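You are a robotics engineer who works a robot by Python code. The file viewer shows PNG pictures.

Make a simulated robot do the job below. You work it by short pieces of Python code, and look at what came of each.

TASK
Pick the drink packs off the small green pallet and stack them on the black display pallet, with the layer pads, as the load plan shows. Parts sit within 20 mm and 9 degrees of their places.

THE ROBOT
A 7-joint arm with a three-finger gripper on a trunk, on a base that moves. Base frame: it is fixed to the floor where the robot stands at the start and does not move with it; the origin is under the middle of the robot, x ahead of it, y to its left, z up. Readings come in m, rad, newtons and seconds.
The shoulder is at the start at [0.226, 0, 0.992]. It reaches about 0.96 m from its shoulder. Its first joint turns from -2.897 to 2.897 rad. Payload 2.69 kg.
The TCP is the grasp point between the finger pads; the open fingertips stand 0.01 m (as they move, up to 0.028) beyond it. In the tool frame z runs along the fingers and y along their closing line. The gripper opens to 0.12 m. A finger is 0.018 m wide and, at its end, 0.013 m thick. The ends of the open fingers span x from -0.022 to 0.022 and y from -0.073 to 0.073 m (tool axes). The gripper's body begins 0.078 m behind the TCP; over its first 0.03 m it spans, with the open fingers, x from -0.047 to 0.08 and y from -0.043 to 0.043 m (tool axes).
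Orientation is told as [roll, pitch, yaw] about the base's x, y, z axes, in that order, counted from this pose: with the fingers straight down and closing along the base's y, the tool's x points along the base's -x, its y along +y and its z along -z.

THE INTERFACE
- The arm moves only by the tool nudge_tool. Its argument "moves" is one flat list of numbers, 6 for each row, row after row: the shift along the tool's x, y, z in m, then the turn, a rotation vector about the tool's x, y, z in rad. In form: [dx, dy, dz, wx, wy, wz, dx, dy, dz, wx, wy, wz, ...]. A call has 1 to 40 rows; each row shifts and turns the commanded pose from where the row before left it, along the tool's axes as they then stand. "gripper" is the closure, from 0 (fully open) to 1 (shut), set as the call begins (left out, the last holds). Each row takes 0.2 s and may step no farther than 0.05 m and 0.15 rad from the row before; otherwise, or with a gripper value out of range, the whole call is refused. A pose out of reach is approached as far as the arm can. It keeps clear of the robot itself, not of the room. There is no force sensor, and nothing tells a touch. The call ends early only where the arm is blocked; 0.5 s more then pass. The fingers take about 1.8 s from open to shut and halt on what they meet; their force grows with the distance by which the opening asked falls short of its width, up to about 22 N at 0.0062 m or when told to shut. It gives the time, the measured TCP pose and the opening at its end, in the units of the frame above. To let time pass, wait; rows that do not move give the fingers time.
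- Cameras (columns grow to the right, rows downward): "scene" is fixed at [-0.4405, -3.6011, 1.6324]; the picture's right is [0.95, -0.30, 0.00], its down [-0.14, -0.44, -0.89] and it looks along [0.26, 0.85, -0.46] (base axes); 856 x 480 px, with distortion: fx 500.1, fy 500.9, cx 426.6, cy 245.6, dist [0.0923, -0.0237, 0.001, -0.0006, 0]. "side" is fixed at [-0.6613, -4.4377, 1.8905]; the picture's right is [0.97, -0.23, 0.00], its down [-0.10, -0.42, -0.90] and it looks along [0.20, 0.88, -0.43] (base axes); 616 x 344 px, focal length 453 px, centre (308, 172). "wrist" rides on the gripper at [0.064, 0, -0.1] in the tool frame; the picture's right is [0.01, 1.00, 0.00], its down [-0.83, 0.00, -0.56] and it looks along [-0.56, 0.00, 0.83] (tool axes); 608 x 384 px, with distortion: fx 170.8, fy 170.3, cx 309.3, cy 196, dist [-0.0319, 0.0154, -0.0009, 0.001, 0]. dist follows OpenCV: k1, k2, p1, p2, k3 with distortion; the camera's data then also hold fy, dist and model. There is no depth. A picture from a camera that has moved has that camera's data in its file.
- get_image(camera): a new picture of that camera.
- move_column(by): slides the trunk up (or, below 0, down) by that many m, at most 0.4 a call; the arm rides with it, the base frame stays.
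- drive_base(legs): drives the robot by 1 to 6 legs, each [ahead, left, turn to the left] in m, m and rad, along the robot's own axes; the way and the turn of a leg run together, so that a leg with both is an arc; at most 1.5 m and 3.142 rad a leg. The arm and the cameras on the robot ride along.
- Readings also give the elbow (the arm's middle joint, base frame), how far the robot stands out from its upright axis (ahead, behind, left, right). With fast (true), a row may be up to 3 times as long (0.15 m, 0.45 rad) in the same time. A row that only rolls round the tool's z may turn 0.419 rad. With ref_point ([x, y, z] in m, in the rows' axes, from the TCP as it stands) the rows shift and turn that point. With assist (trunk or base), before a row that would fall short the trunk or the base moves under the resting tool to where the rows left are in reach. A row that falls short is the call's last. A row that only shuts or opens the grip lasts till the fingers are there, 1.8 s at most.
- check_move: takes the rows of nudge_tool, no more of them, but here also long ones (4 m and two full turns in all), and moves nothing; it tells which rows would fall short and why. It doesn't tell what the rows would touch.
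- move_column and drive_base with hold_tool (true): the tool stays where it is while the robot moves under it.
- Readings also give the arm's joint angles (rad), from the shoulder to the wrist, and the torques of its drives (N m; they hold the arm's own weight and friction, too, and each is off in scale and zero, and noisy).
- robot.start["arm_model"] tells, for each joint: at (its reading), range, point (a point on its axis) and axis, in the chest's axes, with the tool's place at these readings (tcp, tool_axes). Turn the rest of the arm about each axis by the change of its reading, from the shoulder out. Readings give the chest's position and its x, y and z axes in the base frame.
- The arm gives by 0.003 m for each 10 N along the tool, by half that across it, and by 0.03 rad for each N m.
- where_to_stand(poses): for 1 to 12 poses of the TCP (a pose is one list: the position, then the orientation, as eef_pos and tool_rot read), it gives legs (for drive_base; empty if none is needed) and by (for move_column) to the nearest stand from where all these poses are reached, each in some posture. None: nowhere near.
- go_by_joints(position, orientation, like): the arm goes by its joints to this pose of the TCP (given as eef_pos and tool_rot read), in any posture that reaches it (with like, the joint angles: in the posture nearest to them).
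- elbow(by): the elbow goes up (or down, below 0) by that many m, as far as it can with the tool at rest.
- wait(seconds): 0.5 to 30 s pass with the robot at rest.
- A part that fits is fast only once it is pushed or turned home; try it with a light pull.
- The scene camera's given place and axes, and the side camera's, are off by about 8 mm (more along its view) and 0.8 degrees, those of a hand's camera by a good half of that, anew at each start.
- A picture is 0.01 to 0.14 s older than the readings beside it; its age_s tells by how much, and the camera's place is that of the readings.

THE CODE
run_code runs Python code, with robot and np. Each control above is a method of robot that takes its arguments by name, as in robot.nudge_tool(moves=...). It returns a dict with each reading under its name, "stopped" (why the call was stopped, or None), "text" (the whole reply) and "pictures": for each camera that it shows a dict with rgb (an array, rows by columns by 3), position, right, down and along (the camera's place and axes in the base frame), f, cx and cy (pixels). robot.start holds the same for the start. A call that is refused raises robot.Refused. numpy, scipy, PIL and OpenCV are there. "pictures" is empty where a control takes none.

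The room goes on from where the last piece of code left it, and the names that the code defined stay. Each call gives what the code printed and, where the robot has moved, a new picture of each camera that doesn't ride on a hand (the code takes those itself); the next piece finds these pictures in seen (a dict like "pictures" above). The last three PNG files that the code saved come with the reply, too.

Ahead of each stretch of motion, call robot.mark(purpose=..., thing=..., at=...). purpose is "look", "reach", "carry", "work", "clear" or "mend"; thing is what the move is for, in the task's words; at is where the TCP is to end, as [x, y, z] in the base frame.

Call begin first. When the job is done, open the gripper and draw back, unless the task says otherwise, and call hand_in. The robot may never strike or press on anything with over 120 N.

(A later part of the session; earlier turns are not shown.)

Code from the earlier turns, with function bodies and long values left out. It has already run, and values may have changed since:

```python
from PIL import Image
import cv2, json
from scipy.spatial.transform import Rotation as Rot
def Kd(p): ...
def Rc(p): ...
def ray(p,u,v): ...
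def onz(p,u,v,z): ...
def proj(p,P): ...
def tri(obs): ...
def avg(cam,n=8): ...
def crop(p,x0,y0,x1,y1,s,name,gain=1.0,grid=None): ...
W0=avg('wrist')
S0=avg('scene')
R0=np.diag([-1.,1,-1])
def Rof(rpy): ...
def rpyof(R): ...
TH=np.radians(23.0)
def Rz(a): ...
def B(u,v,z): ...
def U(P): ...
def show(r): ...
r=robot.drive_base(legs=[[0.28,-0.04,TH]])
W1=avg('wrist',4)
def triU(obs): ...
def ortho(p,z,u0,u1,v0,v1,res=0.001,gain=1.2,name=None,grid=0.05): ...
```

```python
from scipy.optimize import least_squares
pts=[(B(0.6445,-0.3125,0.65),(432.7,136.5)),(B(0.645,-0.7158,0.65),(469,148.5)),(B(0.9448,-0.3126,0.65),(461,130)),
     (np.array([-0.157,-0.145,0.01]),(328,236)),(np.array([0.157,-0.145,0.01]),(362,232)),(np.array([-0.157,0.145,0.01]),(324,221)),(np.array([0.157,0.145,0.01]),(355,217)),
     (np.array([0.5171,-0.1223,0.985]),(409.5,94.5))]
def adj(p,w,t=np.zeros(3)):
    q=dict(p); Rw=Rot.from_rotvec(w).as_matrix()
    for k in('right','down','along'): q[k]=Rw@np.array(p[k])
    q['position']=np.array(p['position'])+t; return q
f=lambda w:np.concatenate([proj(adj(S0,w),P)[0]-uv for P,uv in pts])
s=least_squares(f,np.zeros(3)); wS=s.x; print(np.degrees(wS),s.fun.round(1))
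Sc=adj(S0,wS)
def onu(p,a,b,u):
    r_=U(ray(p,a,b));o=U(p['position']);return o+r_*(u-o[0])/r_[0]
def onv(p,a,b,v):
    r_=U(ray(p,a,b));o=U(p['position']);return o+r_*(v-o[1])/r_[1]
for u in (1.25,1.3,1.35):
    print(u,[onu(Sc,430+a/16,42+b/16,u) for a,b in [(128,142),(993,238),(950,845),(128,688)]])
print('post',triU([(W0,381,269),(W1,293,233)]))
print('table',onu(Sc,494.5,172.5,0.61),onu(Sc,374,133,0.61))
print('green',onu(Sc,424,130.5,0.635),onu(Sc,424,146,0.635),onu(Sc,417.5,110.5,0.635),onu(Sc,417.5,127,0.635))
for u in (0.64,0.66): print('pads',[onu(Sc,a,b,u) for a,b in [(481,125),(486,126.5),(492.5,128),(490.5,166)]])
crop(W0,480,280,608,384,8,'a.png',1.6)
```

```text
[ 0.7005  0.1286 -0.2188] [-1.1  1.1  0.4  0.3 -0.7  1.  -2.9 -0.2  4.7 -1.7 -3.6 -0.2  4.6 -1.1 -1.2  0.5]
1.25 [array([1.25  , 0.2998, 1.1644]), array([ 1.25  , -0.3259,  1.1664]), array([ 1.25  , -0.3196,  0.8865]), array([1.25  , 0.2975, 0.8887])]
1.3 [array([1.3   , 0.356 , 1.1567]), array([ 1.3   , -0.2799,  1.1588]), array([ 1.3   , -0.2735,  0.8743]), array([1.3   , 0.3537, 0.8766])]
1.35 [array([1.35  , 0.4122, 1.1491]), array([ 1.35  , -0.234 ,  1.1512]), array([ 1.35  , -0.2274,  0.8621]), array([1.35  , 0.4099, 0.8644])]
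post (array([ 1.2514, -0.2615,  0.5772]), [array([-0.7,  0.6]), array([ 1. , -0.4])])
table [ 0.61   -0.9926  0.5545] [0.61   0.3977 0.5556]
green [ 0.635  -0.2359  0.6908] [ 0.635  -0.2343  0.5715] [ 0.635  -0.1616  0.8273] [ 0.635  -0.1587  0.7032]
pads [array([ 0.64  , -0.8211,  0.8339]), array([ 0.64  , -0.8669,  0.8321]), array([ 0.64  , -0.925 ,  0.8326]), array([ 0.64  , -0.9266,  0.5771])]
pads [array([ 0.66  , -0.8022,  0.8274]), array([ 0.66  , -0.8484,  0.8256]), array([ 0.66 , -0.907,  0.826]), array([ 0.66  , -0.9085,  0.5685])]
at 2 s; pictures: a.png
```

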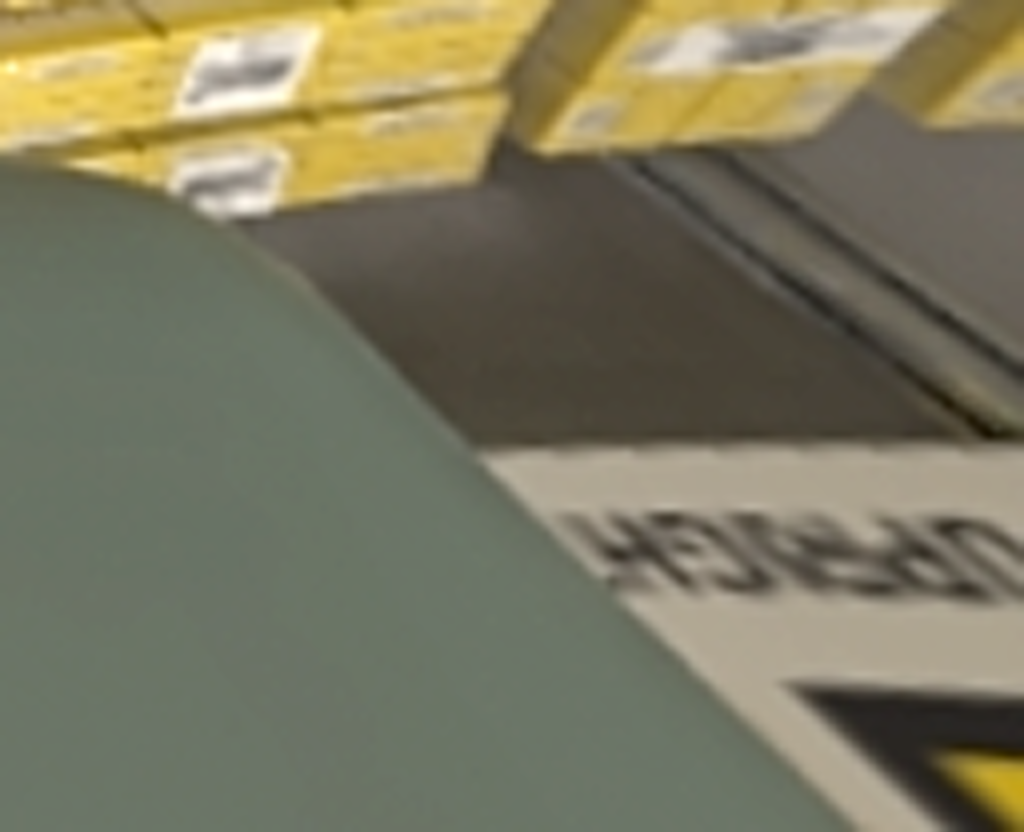

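```python
last=r
def cur(r=None):
    r=r or last
    e=np.degrees(r['tool_rot'])-[0,0,np.degrees(TH)]
    return np.r_[U(r['eef_pos']),e]
def Rw(x): return Rof(np.radians(x[3:6])+[0,0,TH])
def dense(wps):
    # wps: list of (pose6, blend radius, speed of the segment that leads to it)
    P=[np.array(w[0],float) for w in wps]; out=[P[0]]; sp=[wps[1][2]]
    def line(a,b,v):
        for t in np.linspace(0,1,60)[1:]: out.append(a+(b-a)*t); sp.append(v)
    a=P[0]
    for i in range(1,len(P)):
        if i==len(P)-1 or wps[i][1]==0: line(a,P[i],wps[i][2]); a=P[i]; continue
        rad=wps[i][1]; r1,r2=(rad if isinstance(rad,tuple) else (rad,rad))
        l1=np.linalg.norm((P[i]-P[i-1])[:3])+1e-9; l2=np.linalg.norm((P[i+1]-P[i])[:3])+1e-9
        rem=np.linalg.norm((P[i]-a)[:3])+1e-9
        c0=P[i]+(P[i-1]-P[i])*min(r1,rem)/l1; c1=P[i]+(P[i+1]-P[i])*min(r2/l2,1.0 if i==len(P)-2 else 0.5)
        line(a,c0,wps[i][2])
        for t in np.linspace(0,1,40)[1:]:
            out.append((1-t)**2*c0+2*t*(1-t)*P[i]+t*t*c1); sp.append(wps[i][2]*(1-t)+wps[i+1][2]*t)
        a=c1
    return np.array(out),np.array(sp)
def sample(wps,acc=0.35):
    X,sp=dense(wps)
    Rs=Rot.from_matrix([Rw(x) for x in X]); da=(Rs[:-1].inv()*Rs[1:]).magnitude()
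    dl=np.maximum(np.linalg.norm(np.diff(X[:,:3],axis=0),axis=1)/0.048,da/0.143)
    k=np.r_[True,dl>1e-9]; X=X[k]; sp=sp[k]; dl=dl[dl>1e-9]
    v=sp.copy(); v[0]=v[-1]=0.0
    for i in range(1,len(v)): v[i]=min(v[i],np.sqrt(v[i-1]**2+2*acc*dl[i-1]))
    for i in range(len(v)-2,-1,-1): v[i]=min(v[i],np.sqrt(v[i+1]**2+2*acc*dl[i]))
    T=np.r_[0,np.cumsum(2*dl/(v[1:]+v[:-1]+1e-9))]; N=max(1,int(np.ceil(T[-1])))
    ts=np.linspace(0,T[-1],N+1)
    return np.stack([np.interp(ts,T,X[:,j]) for j in range(6)],1)
def rows_of(S):
    rows=[]
    for a,b in zip(S[:-1],S[1:]):
        Ra,Rb=Rw(a),Rw(b)
        rows+=list(Ra.T@(B(*b[:3])-B(*a[:3])))+list(Rot.from_matrix(Ra.T@Rb).as_rotvec())
    return [float(x) for x in rows]
CMD=cur()
def plan(wps,start=None,acc=0.35):
    st=CMD if start is None else start
    return sample([(st,0,1)]+list(wps),acc)
def check(wps,start=None):
    S=plan(wps,start); rw=rows_of(S); c=robot.check_move(moves=rw[:240]); print(len(S)-1,'rows:',c['text'][:700]); return c
def go(wps,grip=None,acc=0.35,quiet=False,**kw):
    global last,CMD
    S=plan(wps,None,acc); rw=rows_of(S)
    for i in range(0,len(rw),240):
        a=dict(moves=rw[i:i+240],**kw)
        if grip is not None: a['gripper']=float(grip)
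        last=robot.nudge_tool(**a)
        if last['stopped']: break
    CMD=S[-1].copy()
    if not quiet: show(last)
    e=cur()-CMD; e[3:]=(e[3:]+180)%360-180
    print(' rows',len(S)-1,'meas-cmd mm/deg',np.round(e*[1000,1000,1000,1,1,1],1))
    if last['stopped']: print(last['text'])
    return last
wp=[([1.05,0.04,1.19,0,-55,0],0,1)]
check(wp)
```

```text
Traceback (most recent call last):
  File "code9", line 63, in <module>
    check(wp)
    ~~~~~^^^^
  File "code9", line 47, in check
    S=plan(wps,start); rw=rows_of(S); c=robot.check_move(moves=rw[:240]); print(len(S)-1,'rows:',c['text'][:700]); return c
  File "code9", line 45, in plan
    return sample([(st,0,1)]+list(wps),acc)
  File "code9", line 34, in sample
    ts=np.linspace(0,T[-1],N+1)
numpy._core._exceptions._ArrayMemoryError: Unable to allocate 128. GiB for an array with shape (17232202218,) and data type float64
at 2 s; pictures: none, as the robot has not moved
```

```python
_d=dense
def dense2(wps):
    X,sp=_d(wps); return X,sp.astype(float)
dense=dense2
c=check(wp)
```

```text
12 rows: every row is in reach
at 2 s; pictures: scene, side
```

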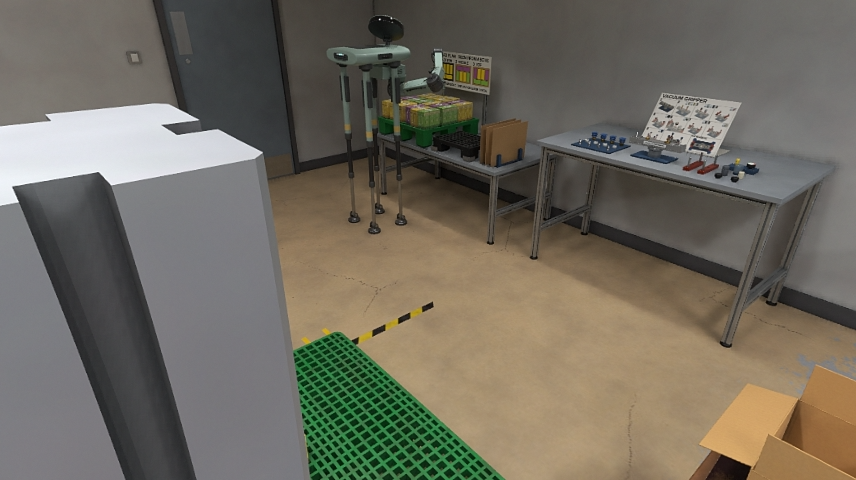

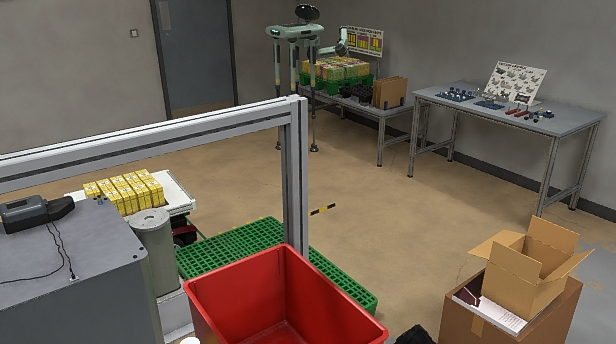

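```python
robot.mark(purpose='look',thing='load plan',at=B(1.05,0.04,1.19).tolist())
go(wp)
W2=avg('wrist',6)
Image.fromarray(cv2.resize(np.ascontiguousarray(W2['rgb'][::-1,::-1]),None,fx=2.2,fy=2.2,interpolation=cv2.INTER_CUBIC)).save('a.png')
def orthoU(p,u,v0,v1,z0,z1,res=0.0005,gain=1.2,name=None):
    VV,ZZ=np.meshgrid(np.arange(v1,v0,-res),np.arange(z1,z0,-res))
    P=np.stack([np.full_like(VV,u),VV,ZZ],-1).reshape(-1,3)@Rz(TH).T
    m=proj(p,P).astype(np.float32)
    im=cv2.remap(p['rgb'],m[:,0].reshape(VV.shape),m[:,1].reshape(VV.shape),cv2.INTER_CUBIC)
    im=(255*np.clip(im/255*gain,0,1)**0.85).astype(np.uint8)
    if name: Image.fromarray(im).save(name)
    return im
PL=orthoU(W2,1.27,-0.33,0.37,0.84,1.2,0.0005,name='b.png')
```

```text
t 4.9 uvz [1.0523 0.0383 1.189 ] rot [  0.17 -54.89  -0.14] gap 0.1199 stopped None
 q [0.691, 1.99, -0.981, 1.759, -1.918, 1.648, -2.051] elbow [ 0.7597 -0.2638  1.1572] base [ 0.2666 -0.0877] 1.29 chestz 0.991
 tq [0.93, 14.12, 9.52, -1.82, -1.09, -0.58, 0.13]
 rows 12 meas-cmd mm/deg [ 2.3 -1.7 -1.   0.2  0.1 -0.1]
at 5 s; pictures: scene, side, a.png, b.png
```

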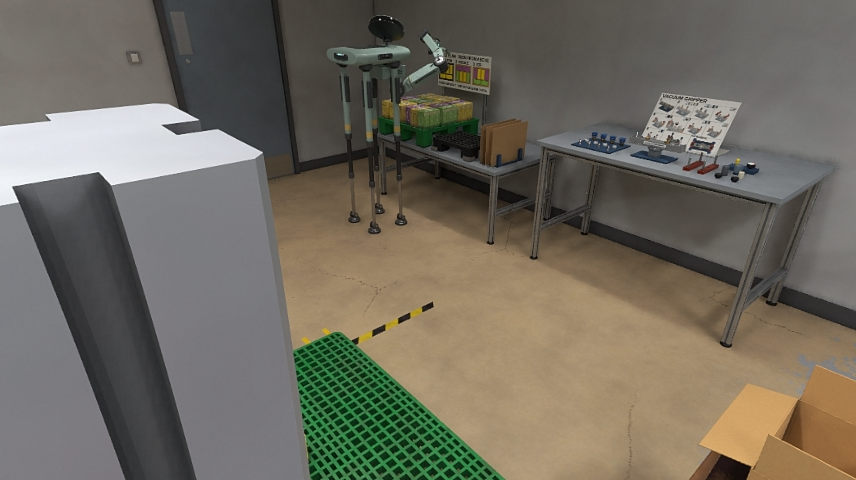

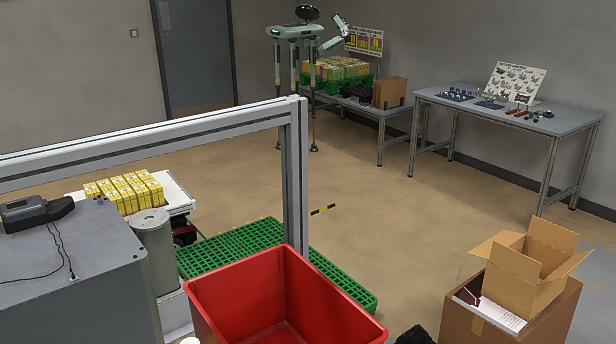

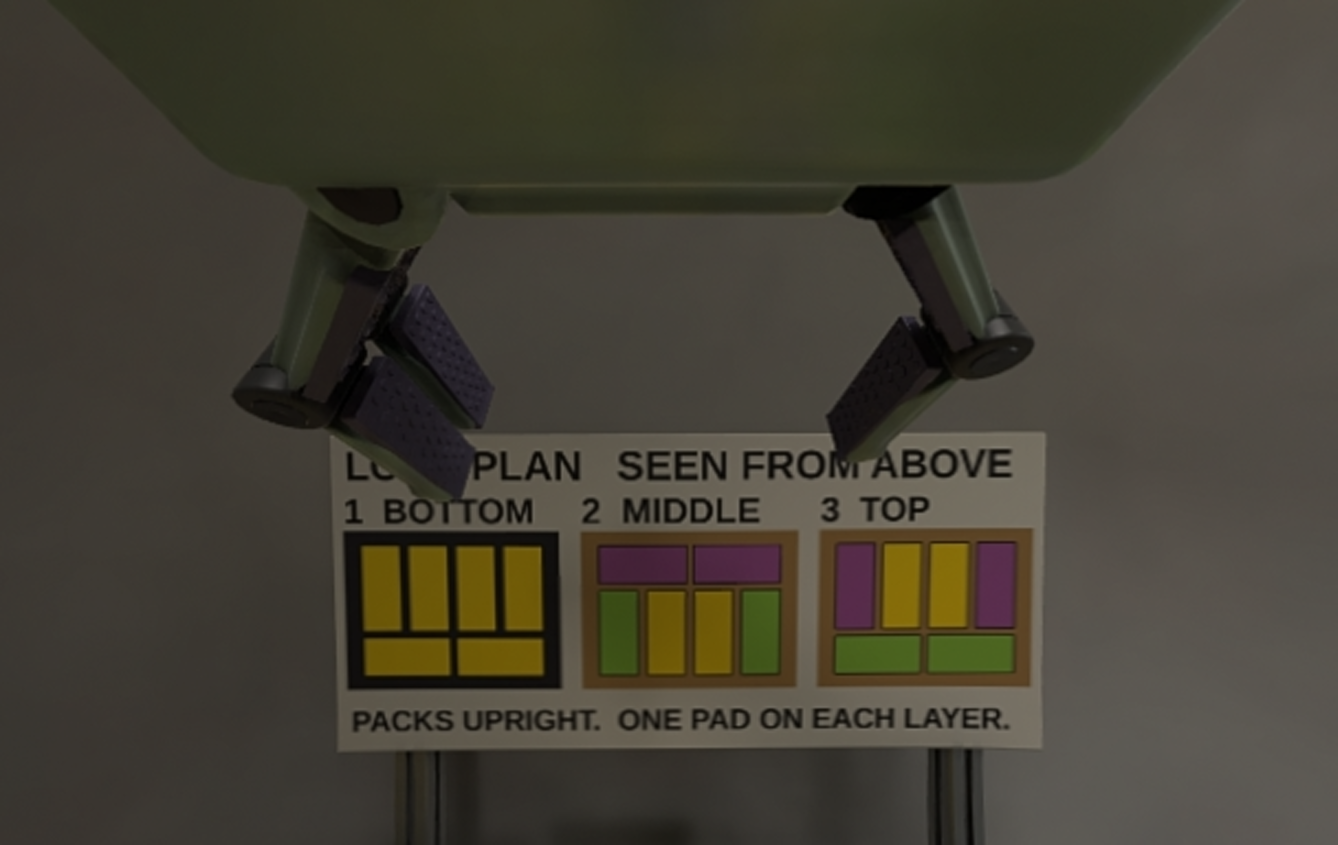

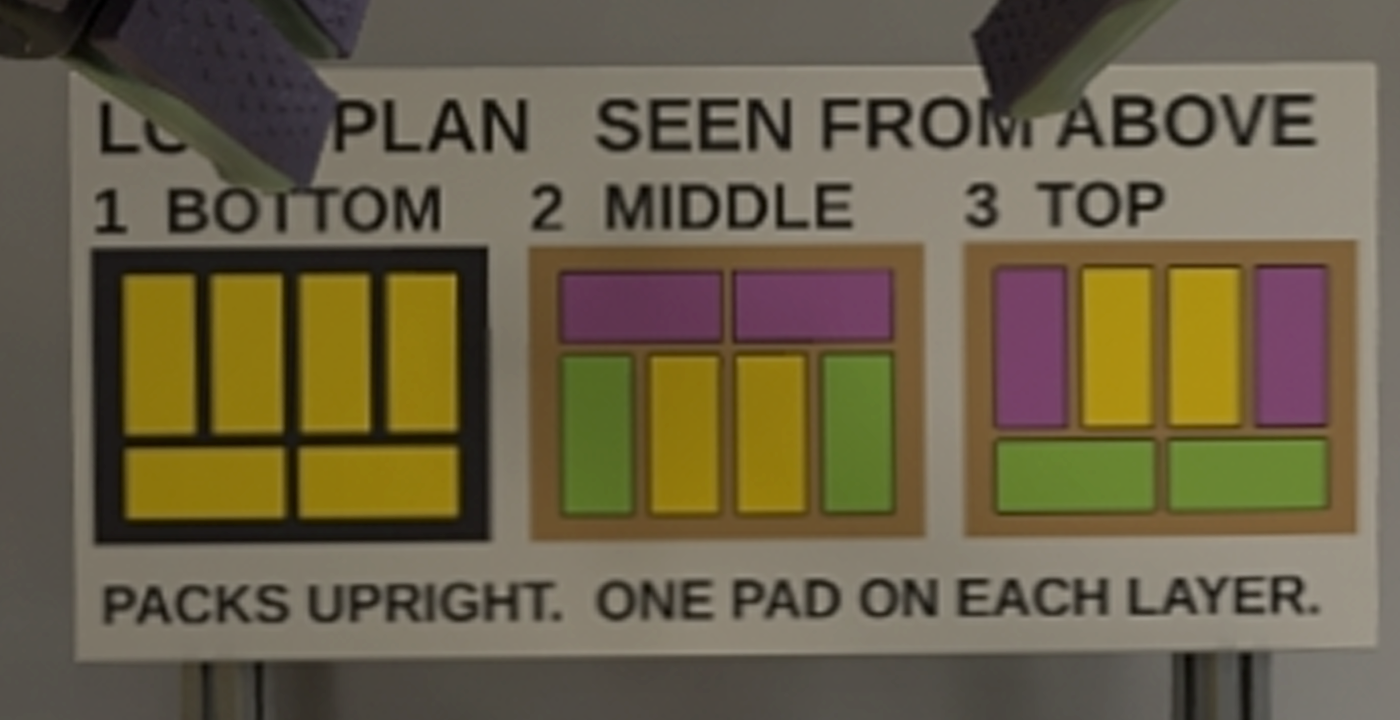

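```python
g=PL.astype(float)
hsv=cv2.cvtColor(PL,cv2.COLOR_RGB2HSV)
m=((hsv[...,1]>170)&(hsv[...,2]>90)).astype(np.uint8)
n,lab,st,cen=cv2.connectedComponentsWithStats(m)
for i in range(1,n):
    if st[i,4]>3000: print(st[i],cen[i].round(1))
dk=(g.sum(2)<200).astype(np.uint8); print(np.where(dk[260,60:520])[0][[0,-1]]+60,np.where(dk[235:570,105])[0][[0,-1]]+235,np.where(dk[235:570,475])[0][[0,-1]]+235)
def toolcam(p,r):
    R=Rof(r['tool_rot']); q=dict(p)
    for k in('right','down','along'): q[k]=R.T@np.array(p[k])
    q['position']=R.T@(np.array(p['position'])-r['eef_pos']); return q
TC=toolcam(W2,last); print({k:TC[k] for k in('position','right','down','along')})
crop(W2,120,150,260,310,7,'a.png',3,10)
crop(W2,370,140,520,310,7,'b.png',3,10);
```

```text
[ 1077   264    80   167 12784] [1116.8  348.3]
[ 1164   264    80   166 12843] [1203.4  347.9]
[  124   275    72   160 10875] [159.4 354.4]
[  212   275    71   159 10885] [246.8 353.8]
[  300   274    71   159 10711] [334.7 353. ]
[  387   274    70   158 10680] [421.7 352.6]
[  731   353    80   166 12178] [771.9 436.7]
[  648   355    77   165 12034] [685.8 437.1]
[  299   446   159    72 10980] [377.9 481.6]
[  126   448   159    71 10903] [205.2 482.8]
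[ 91 487] [248 544] [247 541]
{'position': array([ 0.0644, -0.0014, -0.1005]), 'right': array([ 0.0046,  1.    , -0.0007]), 'down': array([-0.8318,  0.0034, -0.555 ]), 'along': array([-0.555 ,  0.0032,  0.8319])}
at 5 s; pictures: a.png, b.png
```

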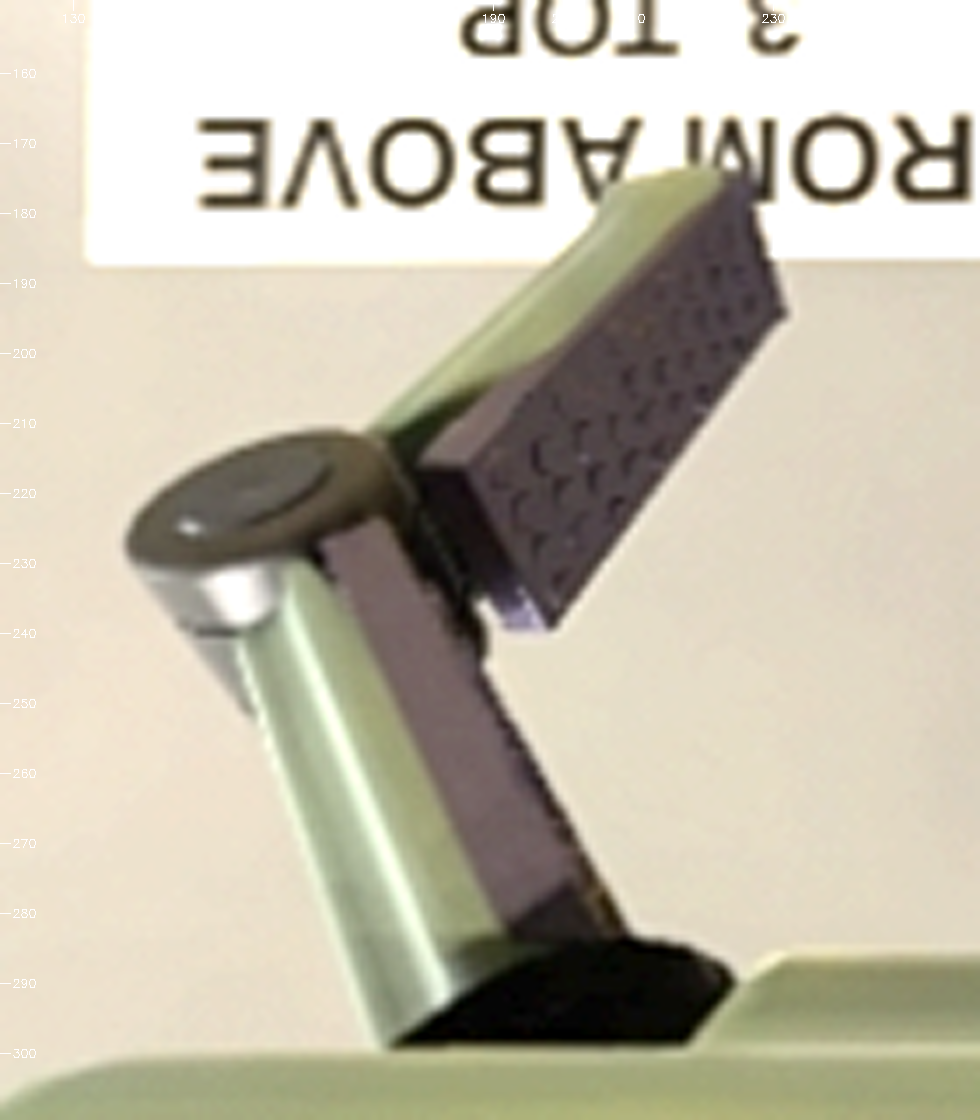

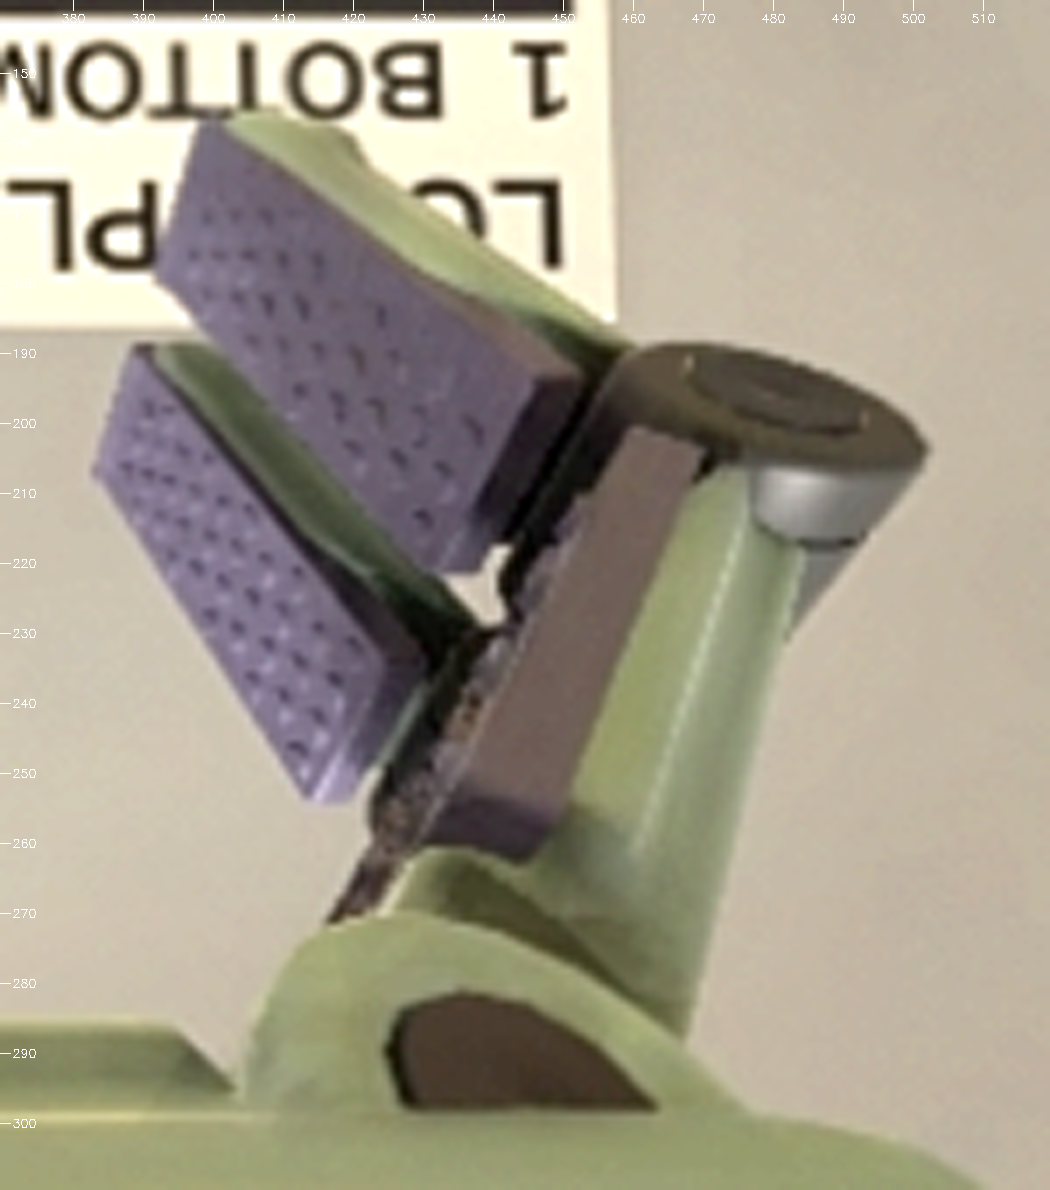

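```python
def onp(p,a,b,ax,val):
    r_=ray(p,a,b);o=np.array(p['position']);return o+r_*(val-o[ax])/r_[ax]
for nm,uv,y in [('T tip near',(226,174.5),-.06),('T tip far',(231.8,194.3),-.06),('T base near',(185.8,216),-.06),('T base far',(198.5,239.3),-.06),
   ('F1 tip near',(398,156.7),.06),('F1 tip far',(391.3,179.5),.06),('F1 base near',(445.7,193),.06),('F1 base far',(431.5,221.3),.06),
   ('F2 tip near',(389,188.7),.06),('F2 tip far',(382.6,207),.06),('F2 base near',(425,234),.06),('F2 base far',(413.7,254),.06)]:
    print(nm,onp(TC,*uv,1,y))
for nm,uv,x in [('T knuckle centre',(157,220),.0105),('T kn outer',(137.5,227),.009),('T kn',(162,211),.009),('T back tip',(205.5,177),.007),('T back',(202,183),.007),('T back',(172.5,211),.007),('T base centre',(199,302),.012),
  ('F knuckle centre',(480.5,196),.0235),('F kn outer',(502,204),.022),('F back tip',(420,159),.02),('F back',(422.5,165),.02),('F back',(459,189),.02),('F base centre',(441,298),.026)]:
    print(nm,onp(TC,*uv,0,x))
```

```text
T tip near [ 0.0103 -0.06    0.0077]
T tip far [-0.0064 -0.06    0.0076]
T base near [ 0.0117 -0.06   -0.0391]
T base far [-0.0048 -0.06   -0.0388]
F1 tip near [0.0224 0.06   0.0118]
F1 tip far [0.0047 0.06   0.0116]
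F1 base near [ 0.0238  0.06   -0.0368]
F1 base far [ 0.0072  0.06   -0.0373]
F2 tip near [-0.0029  0.06    0.0108]
F2 tip far [-0.0214  0.06    0.012 ]
F2 base near [-0.0016  0.06   -0.0375]
F2 base far [-0.0184  0.06   -0.0373]
T knuckle centre [ 0.0105 -0.0733 -0.0408]
T kn outer [ 0.009  -0.0807 -0.044 ]
T kn [ 0.009  -0.0779 -0.0321]
T back tip [ 0.007  -0.0771  0.0101]
T back [ 0.007  -0.075   0.0012]
T back [ 0.007  -0.0749 -0.0296]
T base centre [ 0.012  -0.0329 -0.0773]
F knuckle centre [ 0.0235  0.0742 -0.0388]
F kn outer [ 0.022   0.0808 -0.0427]
F back tip [0.02   0.0774 0.0139]
F back [0.02   0.0733 0.0033]
F back [ 0.02    0.0751 -0.0271]
F base centre [ 0.026   0.0272 -0.0826]
at 5 s; pictures: none, as the robot has not moved
```

```python
FING=[((1,0,'T'),(226,174.5)),((-1,0,'T'),(231.8,194.3)),((1,1,'T'),(185.8,216)),((-1,1,'T'),(198.5,239.3)),
 ((1,0,'F1'),(398,156.7)),((-1,0,'F1'),(391.3,179.5)),((1,1,'F1'),(445.7,193)),((-1,1,'F1'),(431.5,221.3)),
 ((1,0,'F2'),(389,188.7)),((-1,0,'F2'),(382.6,207)),((1,1,'F2'),(425,234)),((-1,1,'F2'),(413.7,254))]
# nominal mount
NOM=dict(TC); NOM['position']=np.array([0.064,0,-0.1]); NOM.pop('rgb')
def fix(p,c):
    # c: shift (camera axes) and turn (camera axes) of the true camera against the told one
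    q=dict(p); R=Rc(p); R2=R@Rot.from_rotvec(c[3:6]).as_matrix()
    q['right'],q['down'],q['along']=R2.T; q['position']=np.array(p['position'])+R@c[:3]; return q
MV=[[(W0,338,188),(W1,254,34.5)],[(W0,271,271),(W1,130,174)],[(W0,360.5,247),(W1,271,175)],[(W0,536,177),(W1,526,8)],[(W0,519,237),(W1,452,156)]]
def res(x,usemv=True):
    c=x[:6]; w,zt,zb,a=x[6:10]; q=fix(NOM,c); o=[]
    for (s,b,f),uv in FING:
        P=[{'T':0,'F1':a,'F2':-a}[f]+s*w/2,-0.06 if f=='T' else 0.06,zb if b else zt]
        o+=list((proj(q,P)[0]-uv)/0.5)
    o+=list(c[:3]/0.004)+list(c[3:]/0.007)+[(w-0.018)/0.001,(zt-0.01)/0.001,(a-0.013)/0.0005]
    if usemv:
        for ob in MV:
            X,_=tri([(fix(p,c),u,v) for p,u,v in ob])
            for p,u,v in ob: o+=list((proj(fix(p,c),X)[0]-[u,v])/0.8)
    return np.array(o)
for um in (False,True):
    s=least_squares(res,np.r_[np.zeros(6),0.018,0.01,-0.038,0.013],args=(um,),x_scale=0.001)
    print(s.x[:3]*1000,np.degrees(s.x[3:6]),s.x[6:],s.cost); print(s.fun.round(1))
    print(np.sqrt(np.diag(np.linalg.inv(s.jac.T@s.jac)))[:6]*[1000,1000,1000,57,57,57])
CAL=s.x[:6].copy()
for ob in MV: print(triU([(fix(p,CAL),u,v) for p,u,v in ob]))
```

```text
[-1.4415  3.4492  1.3695] [1.105  0.3284 0.3278] [ 0.0168  0.01   -0.0372  0.0127] 16.543465777187517
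[-0.7 -1.3 -0.9 -1.   1.1 -0.3  0.   1.8  0.5 -0.   1.1 -1.4 -0.5  0.  -1.2  0.5 -0.2  0.3  2.1 -0.6 -0.9 -0.3  0.3  1.2 -0.4  0.9  0.3  2.8  0.8
  0.8 -1.2  0.  -0.7]
[0.5985 0.6908 0.846  0.2089 0.247  0.0848]
[-0.6049  2.8646  1.4823] [ 0.8169 -0.0145  0.4441] [ 0.0168  0.01   -0.037   0.0127] 24.019934541105695
[-0.9 -0.9 -0.8 -0.8  0.9  0.4  0.3  2.1  0.9 -0.8  1.5 -1.9 -0.8  0.1 -1.6  0.6  0.2 -0.2  2.6 -1.  -1.1 -0.3  0.1  1.1 -0.2  0.7  0.4  2.  -0.
  1.1 -1.2  0.  -0.7 -0.2  0.1  0.3 -0.1 -0.7  1.1  2.2 -0.9 -0.2  0.1  0.3 -0.1 -0.1 -0.   0.2 -0.1 -1.  -0.1  1.1  0.1]
[0.3376 0.6468 0.8444 0.1704 0.1372 0.0743]
(array([ 0.6406, -0.3116,  0.6552]), [array([-0.1,  0.1]), array([ 0.3, -0.1])])
(array([ 0.9391, -0.7177,  0.6452]), [array([-0.6,  0.9]), array([ 1.8, -0.7])])
(array([ 0.9429, -0.3139,  0.6402]), [array([-0.1,  0.1]), array([ 0.2, -0.1])])
(array([0.6534, 0.0232, 0.8242]), [array([-0.1, -0. ]), array([ 0.2, -0.1])])
(array([0.8134, 0.0254, 0.8283]), [array([-0.8, -0.1]), array([0.9, 0. ])])
at 5 s; pictures: none, as the robot has not moved
```

```python
from scipy.ndimage import map_coordinates, gaussian_filter
from scipy.optimize import minimize
PLN,PWD,ZT=0.166,0.076,0.825
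def projU(p,P):
    Q=(np.asarray(P).reshape(-1,3)@Rz(TH).T-np.array(p['position']))@Rc(p)
    K,d=Kd(p); zz=np.maximum(Q[:,2],1e-3); x=Q[:,0]/zz; y=Q[:,1]/zz; r2=x*x+y*y
    rad=1+d[0]*r2+d[1]*r2**2
    return np.stack([K[0,0]*(x*rad+2*d[2]*x*y+d[3]*(r2+2*x*x))+K[0,2],K[1,1]*(y*rad+d[2]*(r2+2*y*y)+2*d[3]*x*y)+K[1,2]],1)
def fmask(p):
    # fingers and gripper body (open hand or as given)
    m=np.zeros((384,608),np.uint8)
    for poly in p.get('polys',[[(135,230),(170,207),(203,172),(228,171),(235,196),(200,243),(190,243),(215,283),(175,302)],
        [(396,153),(422,155),(462,186),(485,188),(505,204),(486,232),(470,288),(480,300),(400,300),(405,275),(420,258),(411,257),(379,207),(388,178)]]):
        cv2.fillPoly(m,[np.array(poly)],1)
    m[297:]=1; m[283:,218:405]=1
    return m
def edgepts(x,L,W,z,n=24):
    a=np.radians(x[2]); e1=np.array([np.cos(a),np.sin(a),0]); e2=np.array([-np.sin(a),np.cos(a),0]); c=np.array([x[0],x[1],z])
    t=np.r_[np.linspace(-0.46,-0.14,n//2),np.linspace(0.14,0.46,n//2)]; t2=np.linspace(-0.42,0.42,n//2)
    P=[];N=[];I=[]
    for k,s in enumerate((1,-1)):
        P+=[c+e1*L*tt+s*e2*W/2 for tt in t]; N+=[s*e2]*len(t); I+=[k]*len(t)
    for k,s in enumerate((1,-1)):
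        P+=[c+s*e1*L/2+e2*W*tt for tt in t2]; N+=[s*e1]*len(t2); I+=[k+2]*len(t2)
    return np.array(P),np.array(N),np.array(I)
def chan(p,col):
    k='ch'+col
    if k not in p:
        g=p['rgb'].astype(float); r_,g_,b_=g[...,0],g[...,1],g[...,2]
        p[k]={'Y':(r_+g_)/2-0.45*b_,'G':g_-0.25*b_-0.2*r_,'P':(r_+b_)/2-0.5*g_}[col]
    return p[k]
def find_edges(p,x,col,z,rng=0.008,L=None,W=None):
    P,N,I=edgepts(x,L or PLN,W or PWD,z); ds=np.arange(-rng,rng+1e-9,0.00025)
    S=P[:,None]+N[:,None]*ds[None,:,None]; uv=projU(p,S).reshape(len(P),len(ds),2)
    if 'fm' not in p: p['fm']=fmask(p)
    ok=(uv[...,0].min(1)>1)&(uv[...,0].max(1)<606)&(uv[...,1].min(1)>1)&(uv[...,1].max(1)<382)
    ok&=map_coordinates(p['fm'],[uv[...,1],uv[...,0]],order=0).max(1)==0
    pr=map_coordinates(chan(p,col),[uv[...,1],uv[...,0]],order=3,mode='nearest')
    gr=-np.gradient(gaussian_filter(pr,(0,2)),axis=1); j=gr.argmax(1); st=gr.max(1)
    ok&=(j>1)&(j<len(ds)-2)
    pix=np.linalg.norm(uv[:,-1]-uv[:,0],axis=1)/(2*rng)   # px per m
    ok&=st*4000/pix>6
    return (P+N*ds[j][:,None])[ok],I[ok],pix[ok],uv[np.arange(len(P)),j][ok]
def fitpack(ps,x0,col,z=None,free=False,rng=0.012):
    z=z or ZT; x=np.array(x0[:3],float); dims=[PLN,PWD]
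    for it,rg in enumerate((rng,0.006,0.004)):
        E=[find_edges(p,x,col,z,rg,*dims) for p in ps]
        P=np.concatenate([e[0] for e in E]); I=np.concatenate([e[1] for e in E]); px=np.concatenate([e[2] for e in E])
        if len(P)<6: return None
        def f(y):
            a=np.radians(y[2]); d=P[:,:2]-y[:2]; l=d@[np.cos(a),np.sin(a)]; w=d@[-np.sin(a),np.cos(a)]
            L,W=(y[3],y[4]) if free else (PLN,PWD)
            e=np.choose(I,[w-W/2,-w-W/2,l-L/2,-l-L/2])
            return np.r_[e*px/0.4,(y[:2]-x0[:2])/0.02,(y[2]-x0[2])/5,(y[3]-PLN)/0.004,(y[4]-PWD)/0.004]
        s=least_squares(f,np.r_[x,dims],loss='soft_l1',x_scale=[.001,.001,1,.001,.001]); x=s.x[:3]
        if free: dims=list(s.x[3:])
    return dict(x=x,dims=np.array(dims),n=np.bincount(I,minlength=4),rms=float(np.median(abs(s.fun[:-5]))*0.4))
def corners(x,z,L=None,W=None):
    L=L or PLN;W=W or PWD
    a=np.radians(x[2]); e1=np.array([np.cos(a),np.sin(a),0]); e2=np.array([-np.sin(a),np.cos(a),0]); c=np.array([x[0],x[1],z])
    return np.array([c+s*e1*L/2+t*e2*W/2 for s,t in((1,1),(1,-1),(-1,-1),(-1,1))])
SRC={'a1':('G',[0.715,-0.185,0]),'a2':('Y',[0.715,-0.095,0]),'a3':('P',[0.734,-0.010,0]),'a4':('Y',[0.73,0.11,0]),'a5':('Y',[0.73,0.2,0]),'a6':('Y',[0.73,0.29,0]),
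 'b1':('G',[0.913,-0.18,0]),'b2':('P',[0.913,-0.083,0]),'b3':('Y',[0.913,0.015,0]),'b4':('G',[0.913,0.11,0]),'b5':('G',[0.91,0.21,0]),'b6':('P',[0.91,0.30,0]),
 'c1':('Y',[1.088,-0.175,0]),'c2':('P',[1.097,-0.083,0]),'c3':('Y',[1.075,0.063,90]),'c4':('Y',[1.172,0.075,90]),'c5':('Y',[1.097,0.21,0]),'c6':('Y',[1.097,0.305,0])}
SRC={k:[c,np.array(x,float)] for k,(c,x) in SRC.items()}
w0,w1=fix(W0,CAL),fix(W1,CAL)
for k,(c,x) in SRC.items():
    for nm,p in (('w1',w1),('w0',w0)):
        f=fitpack([p],x,c,free=True)
        if f: print(k,c,nm,f['x'],f['dims'],f['n'],round(f['rms'],2))
```

```text
a1 G w1 [ 0.7132 -0.1837  2.9279] [0.166  0.0721] [21 22 12  0] 0.2
a1 G w0 [ 0.7088 -0.1811  2.3062] [0.1659 0.0759] [ 0 10  2  0] 0.14
a2 Y w1 [ 0.7133 -0.0959 -1.8858] [0.166  0.0719] [22 22 12  0] 0.16
a3 P w1 [ 0.7346 -0.0119  0.7171] [0.1627 0.0721] [24 24  6  2] 0.21
a3 P w0 [ 0.7332 -0.0136  0.6809] [0.1615 0.0759] [24  0 10 11] 0.17
a4 Y w1 [0.7296 0.1077 0.035 ] [0.166  0.0729] [12 23 12  0] 0.16
a4 Y w0 [0.7299 0.1083 0.2489] [0.1618 0.0742] [ 4 24 12  4] 0.19
a5 Y w1 [0.7319 0.196  0.235 ] [0.166  0.0732] [ 3 12 12  0] 0.22
b1 G w1 [ 0.9091 -0.1813 -0.6161] [0.1612 0.0718] [24 24 12 12] 0.14
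b2 P w1 [ 0.9096 -0.0867 -1.6509] [0.1604 0.0691] [ 9 24 12  9] 0.21
b3 Y w1 [0.9104 0.0092 0.6459] [0.1615 0.0745] [4 2 1 5] 0.08
b3 Y w0 [ 0.9065  0.0087 -0.5518] [0.16   0.0725] [24 24 12 12] 0.16
b4 G w1 [ 0.914   0.1041 -1.8313] [0.166  0.0725] [10  6  0 12] 0.17
b4 G w0 [ 0.9081  0.1052 -1.5822] [0.1598 0.0726] [24 24 12 12] 0.27
b5 G w1 [ 0.9084  0.2037 -0.8004] [0.1625 0.0726] [24 12  9 12] 0.16
b5 G w0 [ 0.9051  0.2068 -1.0352] [0.1659 0.0761] [ 0 18  8  0] 0.24
b6 P w1 [ 0.9133  0.2954 -1.1643] [0.1627 0.0709] [11 24 11  1] 0.53
c1 Y w1 [ 1.0762 -0.1771  1.2171] [0.161  0.0722] [24 24 12 12] 0.08
c2 P w1 [ 1.0878 -0.0881 -0.5307] [0.1605 0.07  ] [24 24 12 12] 0.23
c3 Y w1 [ 1.0675  0.0553 89.1453] [0.1661 0.0715] [ 7 12  0 12] 0.08
c3 Y w0 [ 1.063   0.0531 88.479 ] [0.1636 0.0727] [24 14 12  6] 0.24
c4 Y w1 [ 1.1595  0.0654 95.3403] [0.1662 0.0762] [12  0  0  9] 0.12
c5 Y w1 [ 1.0943  0.1945 -1.531 ] [0.166  0.0758] [12  0  0  6] 0.12
c5 Y w0 [ 1.0917  0.1971 -1.6419] [0.1661 0.0734] [16 20  0 10] 0.27
c6 Y w1 [1.0921 0.291  0.0603] [0.1619 0.0729] [24 21 12 12] 0.14
at 5 s; pictures: none, as the robot has not moved
```

```python
def finger_polys(gap):
    q=fix(NOM,CAL); polys=[]
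    yk=gap/2+0.014; zk=-0.083+np.sqrt(0.061**2-(yk-0.03)**2); zt=zk+0.0508
    def hull(P): 
        uv=proj(q,np.array(P)); return cv2.convexHull(np.clip(uv,-2000,2000).astype(np.int32))[:,0].tolist()
    for s,xw in((-1,0.011),(1,0.024)):
        polys.append(hull([[x,s*y,z] for x in(-xw,xw) for y in(gap/2-0.0015,gap/2+0.018) for z in(zt+0.003,zk)]))
        polys.append(hull([[x,s*(yk+a),zk+b] for x in(-xw,xw+.002) for a in(-.012,.011) for b in(-.011,.011)]+[[x,s*(0.03+a),-0.078] for x in(-xw,xw+.002) for a in(-.012,.012)]))
    return polys
PICS=[]
def snap(n=3):
    global last
    rs=[robot.get_image(camera='wrist') for i in range(n)]
    ps=[x['pictures']['wrist'] for x in rs]
    q=dict(ps[-1]); q['rgb']=np.mean([x['rgb'].astype(float) for x in ps],0).round().astype(np.uint8)
    raw=dict(q); q=fix(q,CAL); q['raw']=raw; q['polys']=finger_polys(last['finger_gap']); q['pose']=cur(); q['gap']=last['finger_gap']; PICS.append(q); return q
def view(p,name='a.png',rects=(),s=2.2,gain=1.3,box=None,mask=False):
    im=(255*np.clip(p['rgb']/255*gain,0,1)**0.85).astype(np.uint8)
    im=cv2.resize(im,None,fx=s,fy=s,interpolation=cv2.INTER_CUBIC)
    for C in rects:
        P=np.concatenate([np.linspace(C[i],C[(i+1)%len(C)],12) for i in range(len(C))])
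        uv=(projU(p,P)+0.5)*s-0.5
        if np.abs(uv).max()<1e4: cv2.polylines(im,[(uv*16).astype(np.int32)],True,(255,0,0),1,cv2.LINE_AA,4)
    if mask:
        for pl in p['polys']: cv2.polylines(im,[(np.array(pl)*s).astype(np.int32)],True,(0,255,255),1)
    if box: im=im[int(box[1]*s):int(box[3]*s),int(box[0]*s):int(box[2]*s)]
    Image.fromarray(np.ascontiguousarray(im[::-1,::-1])).save(name)
PLN,PWD=0.162,0.073
wp=[([0.73,0.29,0.96,0,0,0],0.08,1),([0.73,0.29,0.885,0,0,0],0,0.8)]
c=check(wp); print(c.keys())
if 'every row' in c['text']:
    robot.mark(purpose='reach',thing='yellow drink pack',at=B(0.73,0.29,0.815).tolist())
    go(wp,grip=0.28)
    p=snap(); view(p,mask=True)
    for k in('a6','a5','a4','b6','b5','b4','b3','c6','c5'):
        f=fitpack([p],SRC[k][1],SRC[k][0],free=True)
        if f: print(k,f['x'],f['dims'],f['n'],round(f['rms'],2))
```

```text
14 rows: every row is in reach
dict_keys(['stopped', 'text', 'every row is in reach', 'pictures'])
t 8.0 uvz [0.73   0.2902 0.8845] rot [-0.06  0.06  0.09] gap 0.086 stopped None
 q [0.01, 1.789, -1.386, 1.937, -1.297, 1.663, -1.164] elbow [ 0.8413 -0.0514  1.0787] base [ 0.2666 -0.0877] 1.29 chestz 0.9924
 tq [0.95, 14.73, 10.67, -1.05, -0.08, -0.1, 0.09]
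 rows 14 meas-cmd mm/deg [ 0.   0.2 -0.5 -0.1  0.1  0.1]
a6 [ 0.7298  0.3007 -1.6099] [0.1596 0.071 ] [24 24 12 12] 0.09
a5 [0.7313 0.1992 1.1348] [0.1598 0.0704] [20 14  4 12] 0.07
a4 [0.7285 0.1129 1.3636] [0.1596 0.0701] [16 22  4 10] 0.14
b6 [ 0.9084  0.2986 -0.3569] [0.162  0.0689] [14 15  0 12] 0.37
b5 [ 0.9034  0.2078 -0.0518] [0.1621 0.073 ] [16  0  0  7] 0.14
b3 [0.9067 0.0207 1.2511] [0.1621 0.0695] [ 9 24  0 12] 0.27
at 8 s; pictures: scene, side, a.png
```

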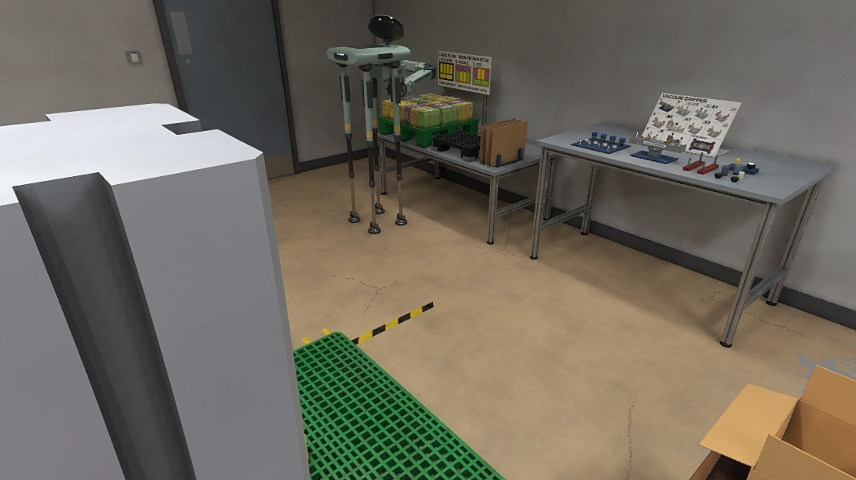

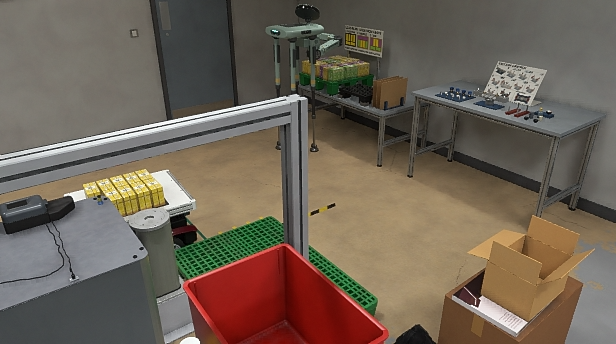

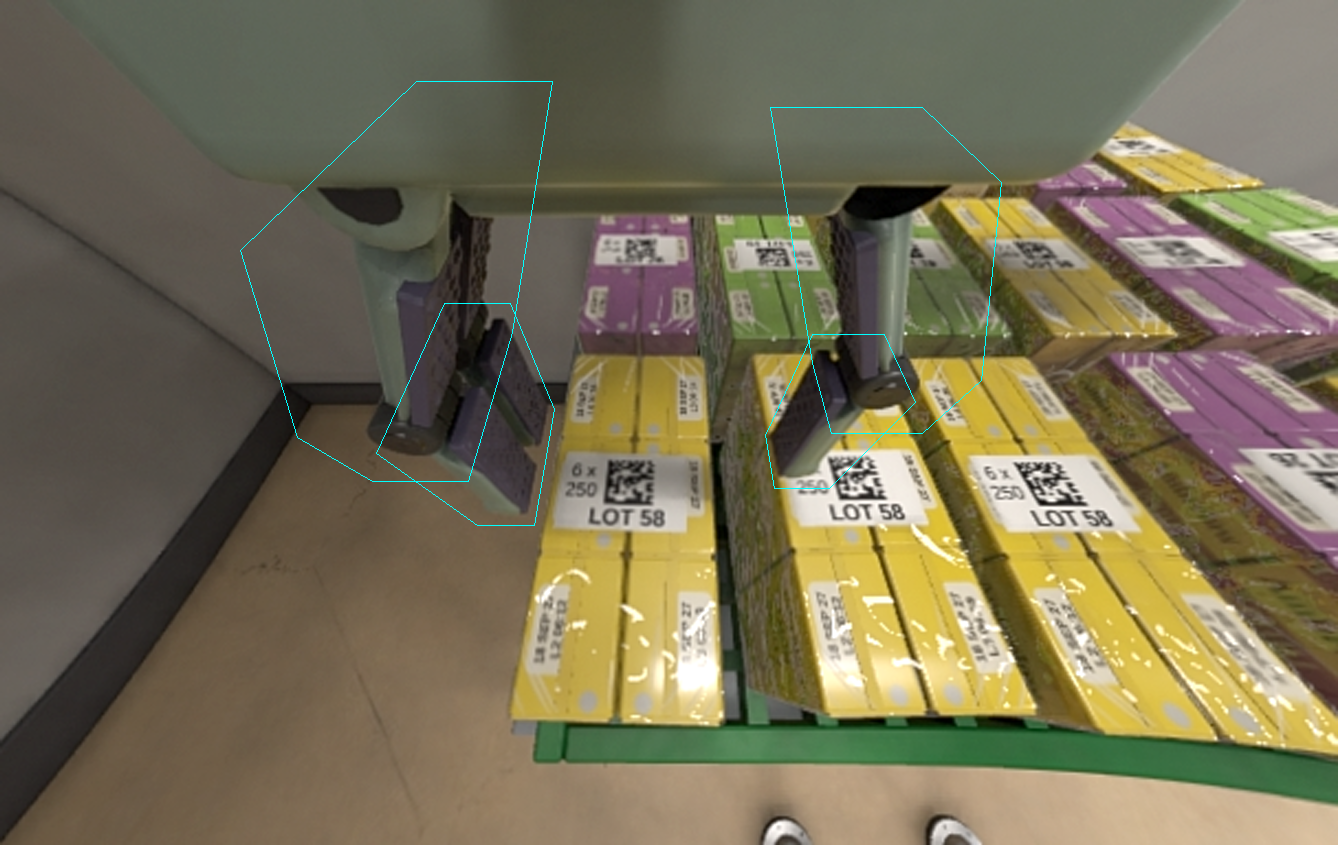

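```python
def undist(p,uv):
    K,d=Kd(p); n=cv2.undistortPointsIter(np.asarray(uv,float).reshape(-1,1,2),K,d,None,None,(3,100,1e-10))[:,0]
    return np.c_[n,np.ones(len(n))]
def back(p,n,z):
    r_=n@Rc(p).T@Rz(TH); o=U(p['position']); return o+r_*((z-o[2])/r_[:,2])[:,None]
def bundle(raws,keys,iters=2):
    global CAL,ZT,PLN,PWD
    for it in range(iters):
        obs=[]
        for i,(raw,polys,ks) in enumerate(raws):
            q=fix(raw,CAL)
            if polys: q['polys']=polys
            for k in ks:
                f=fitpack([q],SRC[k][1],SRC[k][0],free=True)
                if not f or f['rms']>0.35: continue
                P,I,px,uv=find_edges(q,f['x'],SRC[k][0],ZT,0.004,*f['dims'])
                obs.append((i,keys.index(k),undist(q,uv),I,px,SRC[k][0]))
        nk=len(keys); npic=len(raws)
        def f(y):
            c=y[:6]; z,L,W=y[10:13]; X=y[13:13+3*nk].reshape(-1,3); D=y[13+3*nk:].reshape(-1,6)
            o=[res(y[:10],False)]; qs=[fix(r_[0],c+D[i]) for i,r_ in enumerate(raws)]
            for i,j,n,I,px,col in obs:
                P=back(qs[i],n,z); a=np.radians(X[j,2]); d=P[:,:2]-X[j,:2]; l=d@[np.cos(a),np.sin(a)]; w=d@[-np.sin(a),np.cos(a)]
                o.append(np.choose(I,[w-W/2,-w-W/2,l-L/2,-l-L/2])*px/(1.2 if col=='Y' else 2.0))
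            o.append((D/[.0007,.0007,.0007,.002,.002,.002]).ravel()); o.append(((X-X0)/[.03,.03,8]).ravel())
            return np.concatenate(o)
        X0=np.array([SRC[k][1] for k in keys])
        y0=np.r_[CAL,0.017,0.01,-0.037,0.0127,ZT,PLN,PWD,X0.ravel(),np.zeros(6*npic)]
        s=least_squares(f,y0,loss='soft_l1',x_scale='jac',max_nfev=15); y=s.x
        CAL=y[:6].copy(); ZT,PLN,PWD=y[10:13]
        for k,x in zip(keys,y[13:13+3*nk].reshape(-1,3)): SRC[k][1]=x.copy()
        print(CAL[:3]*1000,np.degrees(CAL[3:]),y[6:13],s.cost)
    print(y[13+3*nk:].reshape(-1,6)*[1000,1000,1000,57,57,57])
    for k in keys: print(k,SRC[k])
keys=list(SRC)
SRC['a6'][1]=np.array([0.7298,0.3007,-1.6])
RAWS=[(W0,None,['a3','a4','b3','b4','b5','c3','c5']),(W1,None,[k for k in keys if k!='a6']),(p['raw'],p['polys'],['a6','a5','a4','b6','b5','b3'])]
bundle(RAWS,keys)
```

```text
[-0.5812  2.8398  1.0678] [ 0.6135 -0.0262  0.3212] [ 0.0168  0.0095 -0.0376  0.0127  0.8242  0.163   0.072 ] 141.23258874488369
[-0.324   2.235   1.7322] [ 0.4656 -0.1548  0.2973] [ 0.0168  0.01   -0.0368  0.0127  0.8222  0.1636  0.0723] 71.71328542663989
[[-0.1124 -0.2336  0.057  -0.1142 -0.0637 -0.0761]
 [ 0.1834 -0.1466  0.2114  0.0451  0.0322 -0.0803]
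 [-0.1259  0.4581 -0.2641 -0.0825 -0.0425  0.0371]]
a1 ['G', array([ 0.716 , -0.184 ,  3.1211])]
a2 ['Y', array([ 0.7158, -0.0959, -1.6465])]
a3 ['P', array([ 0.7356, -0.0114,  1.1297])]
a4 ['Y', array([0.7312, 0.1081, 0.8996])]
a5 ['Y', array([0.7339, 0.1966, 0.7934])]
a6 ['Y', array([ 0.7325,  0.3005, -1.5853])]
b1 ['G', array([ 0.9123, -0.1811, -0.4636])]
b2 ['P', array([ 0.9127, -0.0848, -1.9222])]
b3 ['Y', array([0.913 , 0.0107, 0.1755])]
b4 ['G', array([ 0.9135,  0.1069, -0.9568])]
b5 ['G', array([ 0.9095,  0.2061, -0.2237])]
b6 ['P', array([ 0.91,  0.3 , -0.  ])]
c1 ['Y', array([ 1.0823, -0.1763,  1.3905])]
c2 ['P', array([ 1.0937, -0.0861, -0.266 ])]
c3 ['Y', array([ 1.0717,  0.0564, 89.5153])]
c4 ['Y', array([ 1.1651,  0.0668, 94.1227])]
c5 ['Y', array([ 1.0955,  0.2005, -0.9821])]
c6 ['Y', array([1.0949, 0.2955, 0.8232])]
at 8 s; pictures: none, as the robot has not moved
```

```python
w0,w1=fix(W0,CAL),fix(W1,CAL); p=fix(p['raw'],CAL)|{'polys':p['polys'],'raw':p['raw']}
crop(W0,420,110,608,240,7,'a.png',1.6,10)
i0=ortho(w0,0.648,0.60,0.99,-0.76,-0.27,0.0007,2.5); i1=ortho(w1,0.648,0.60,0.99,-0.76,-0.27,0.0007,2.5)
Image.fromarray(np.hstack([i0,i1])).save('b.png')
```

```text
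at 8 s; pictures: a.png, b.png
```

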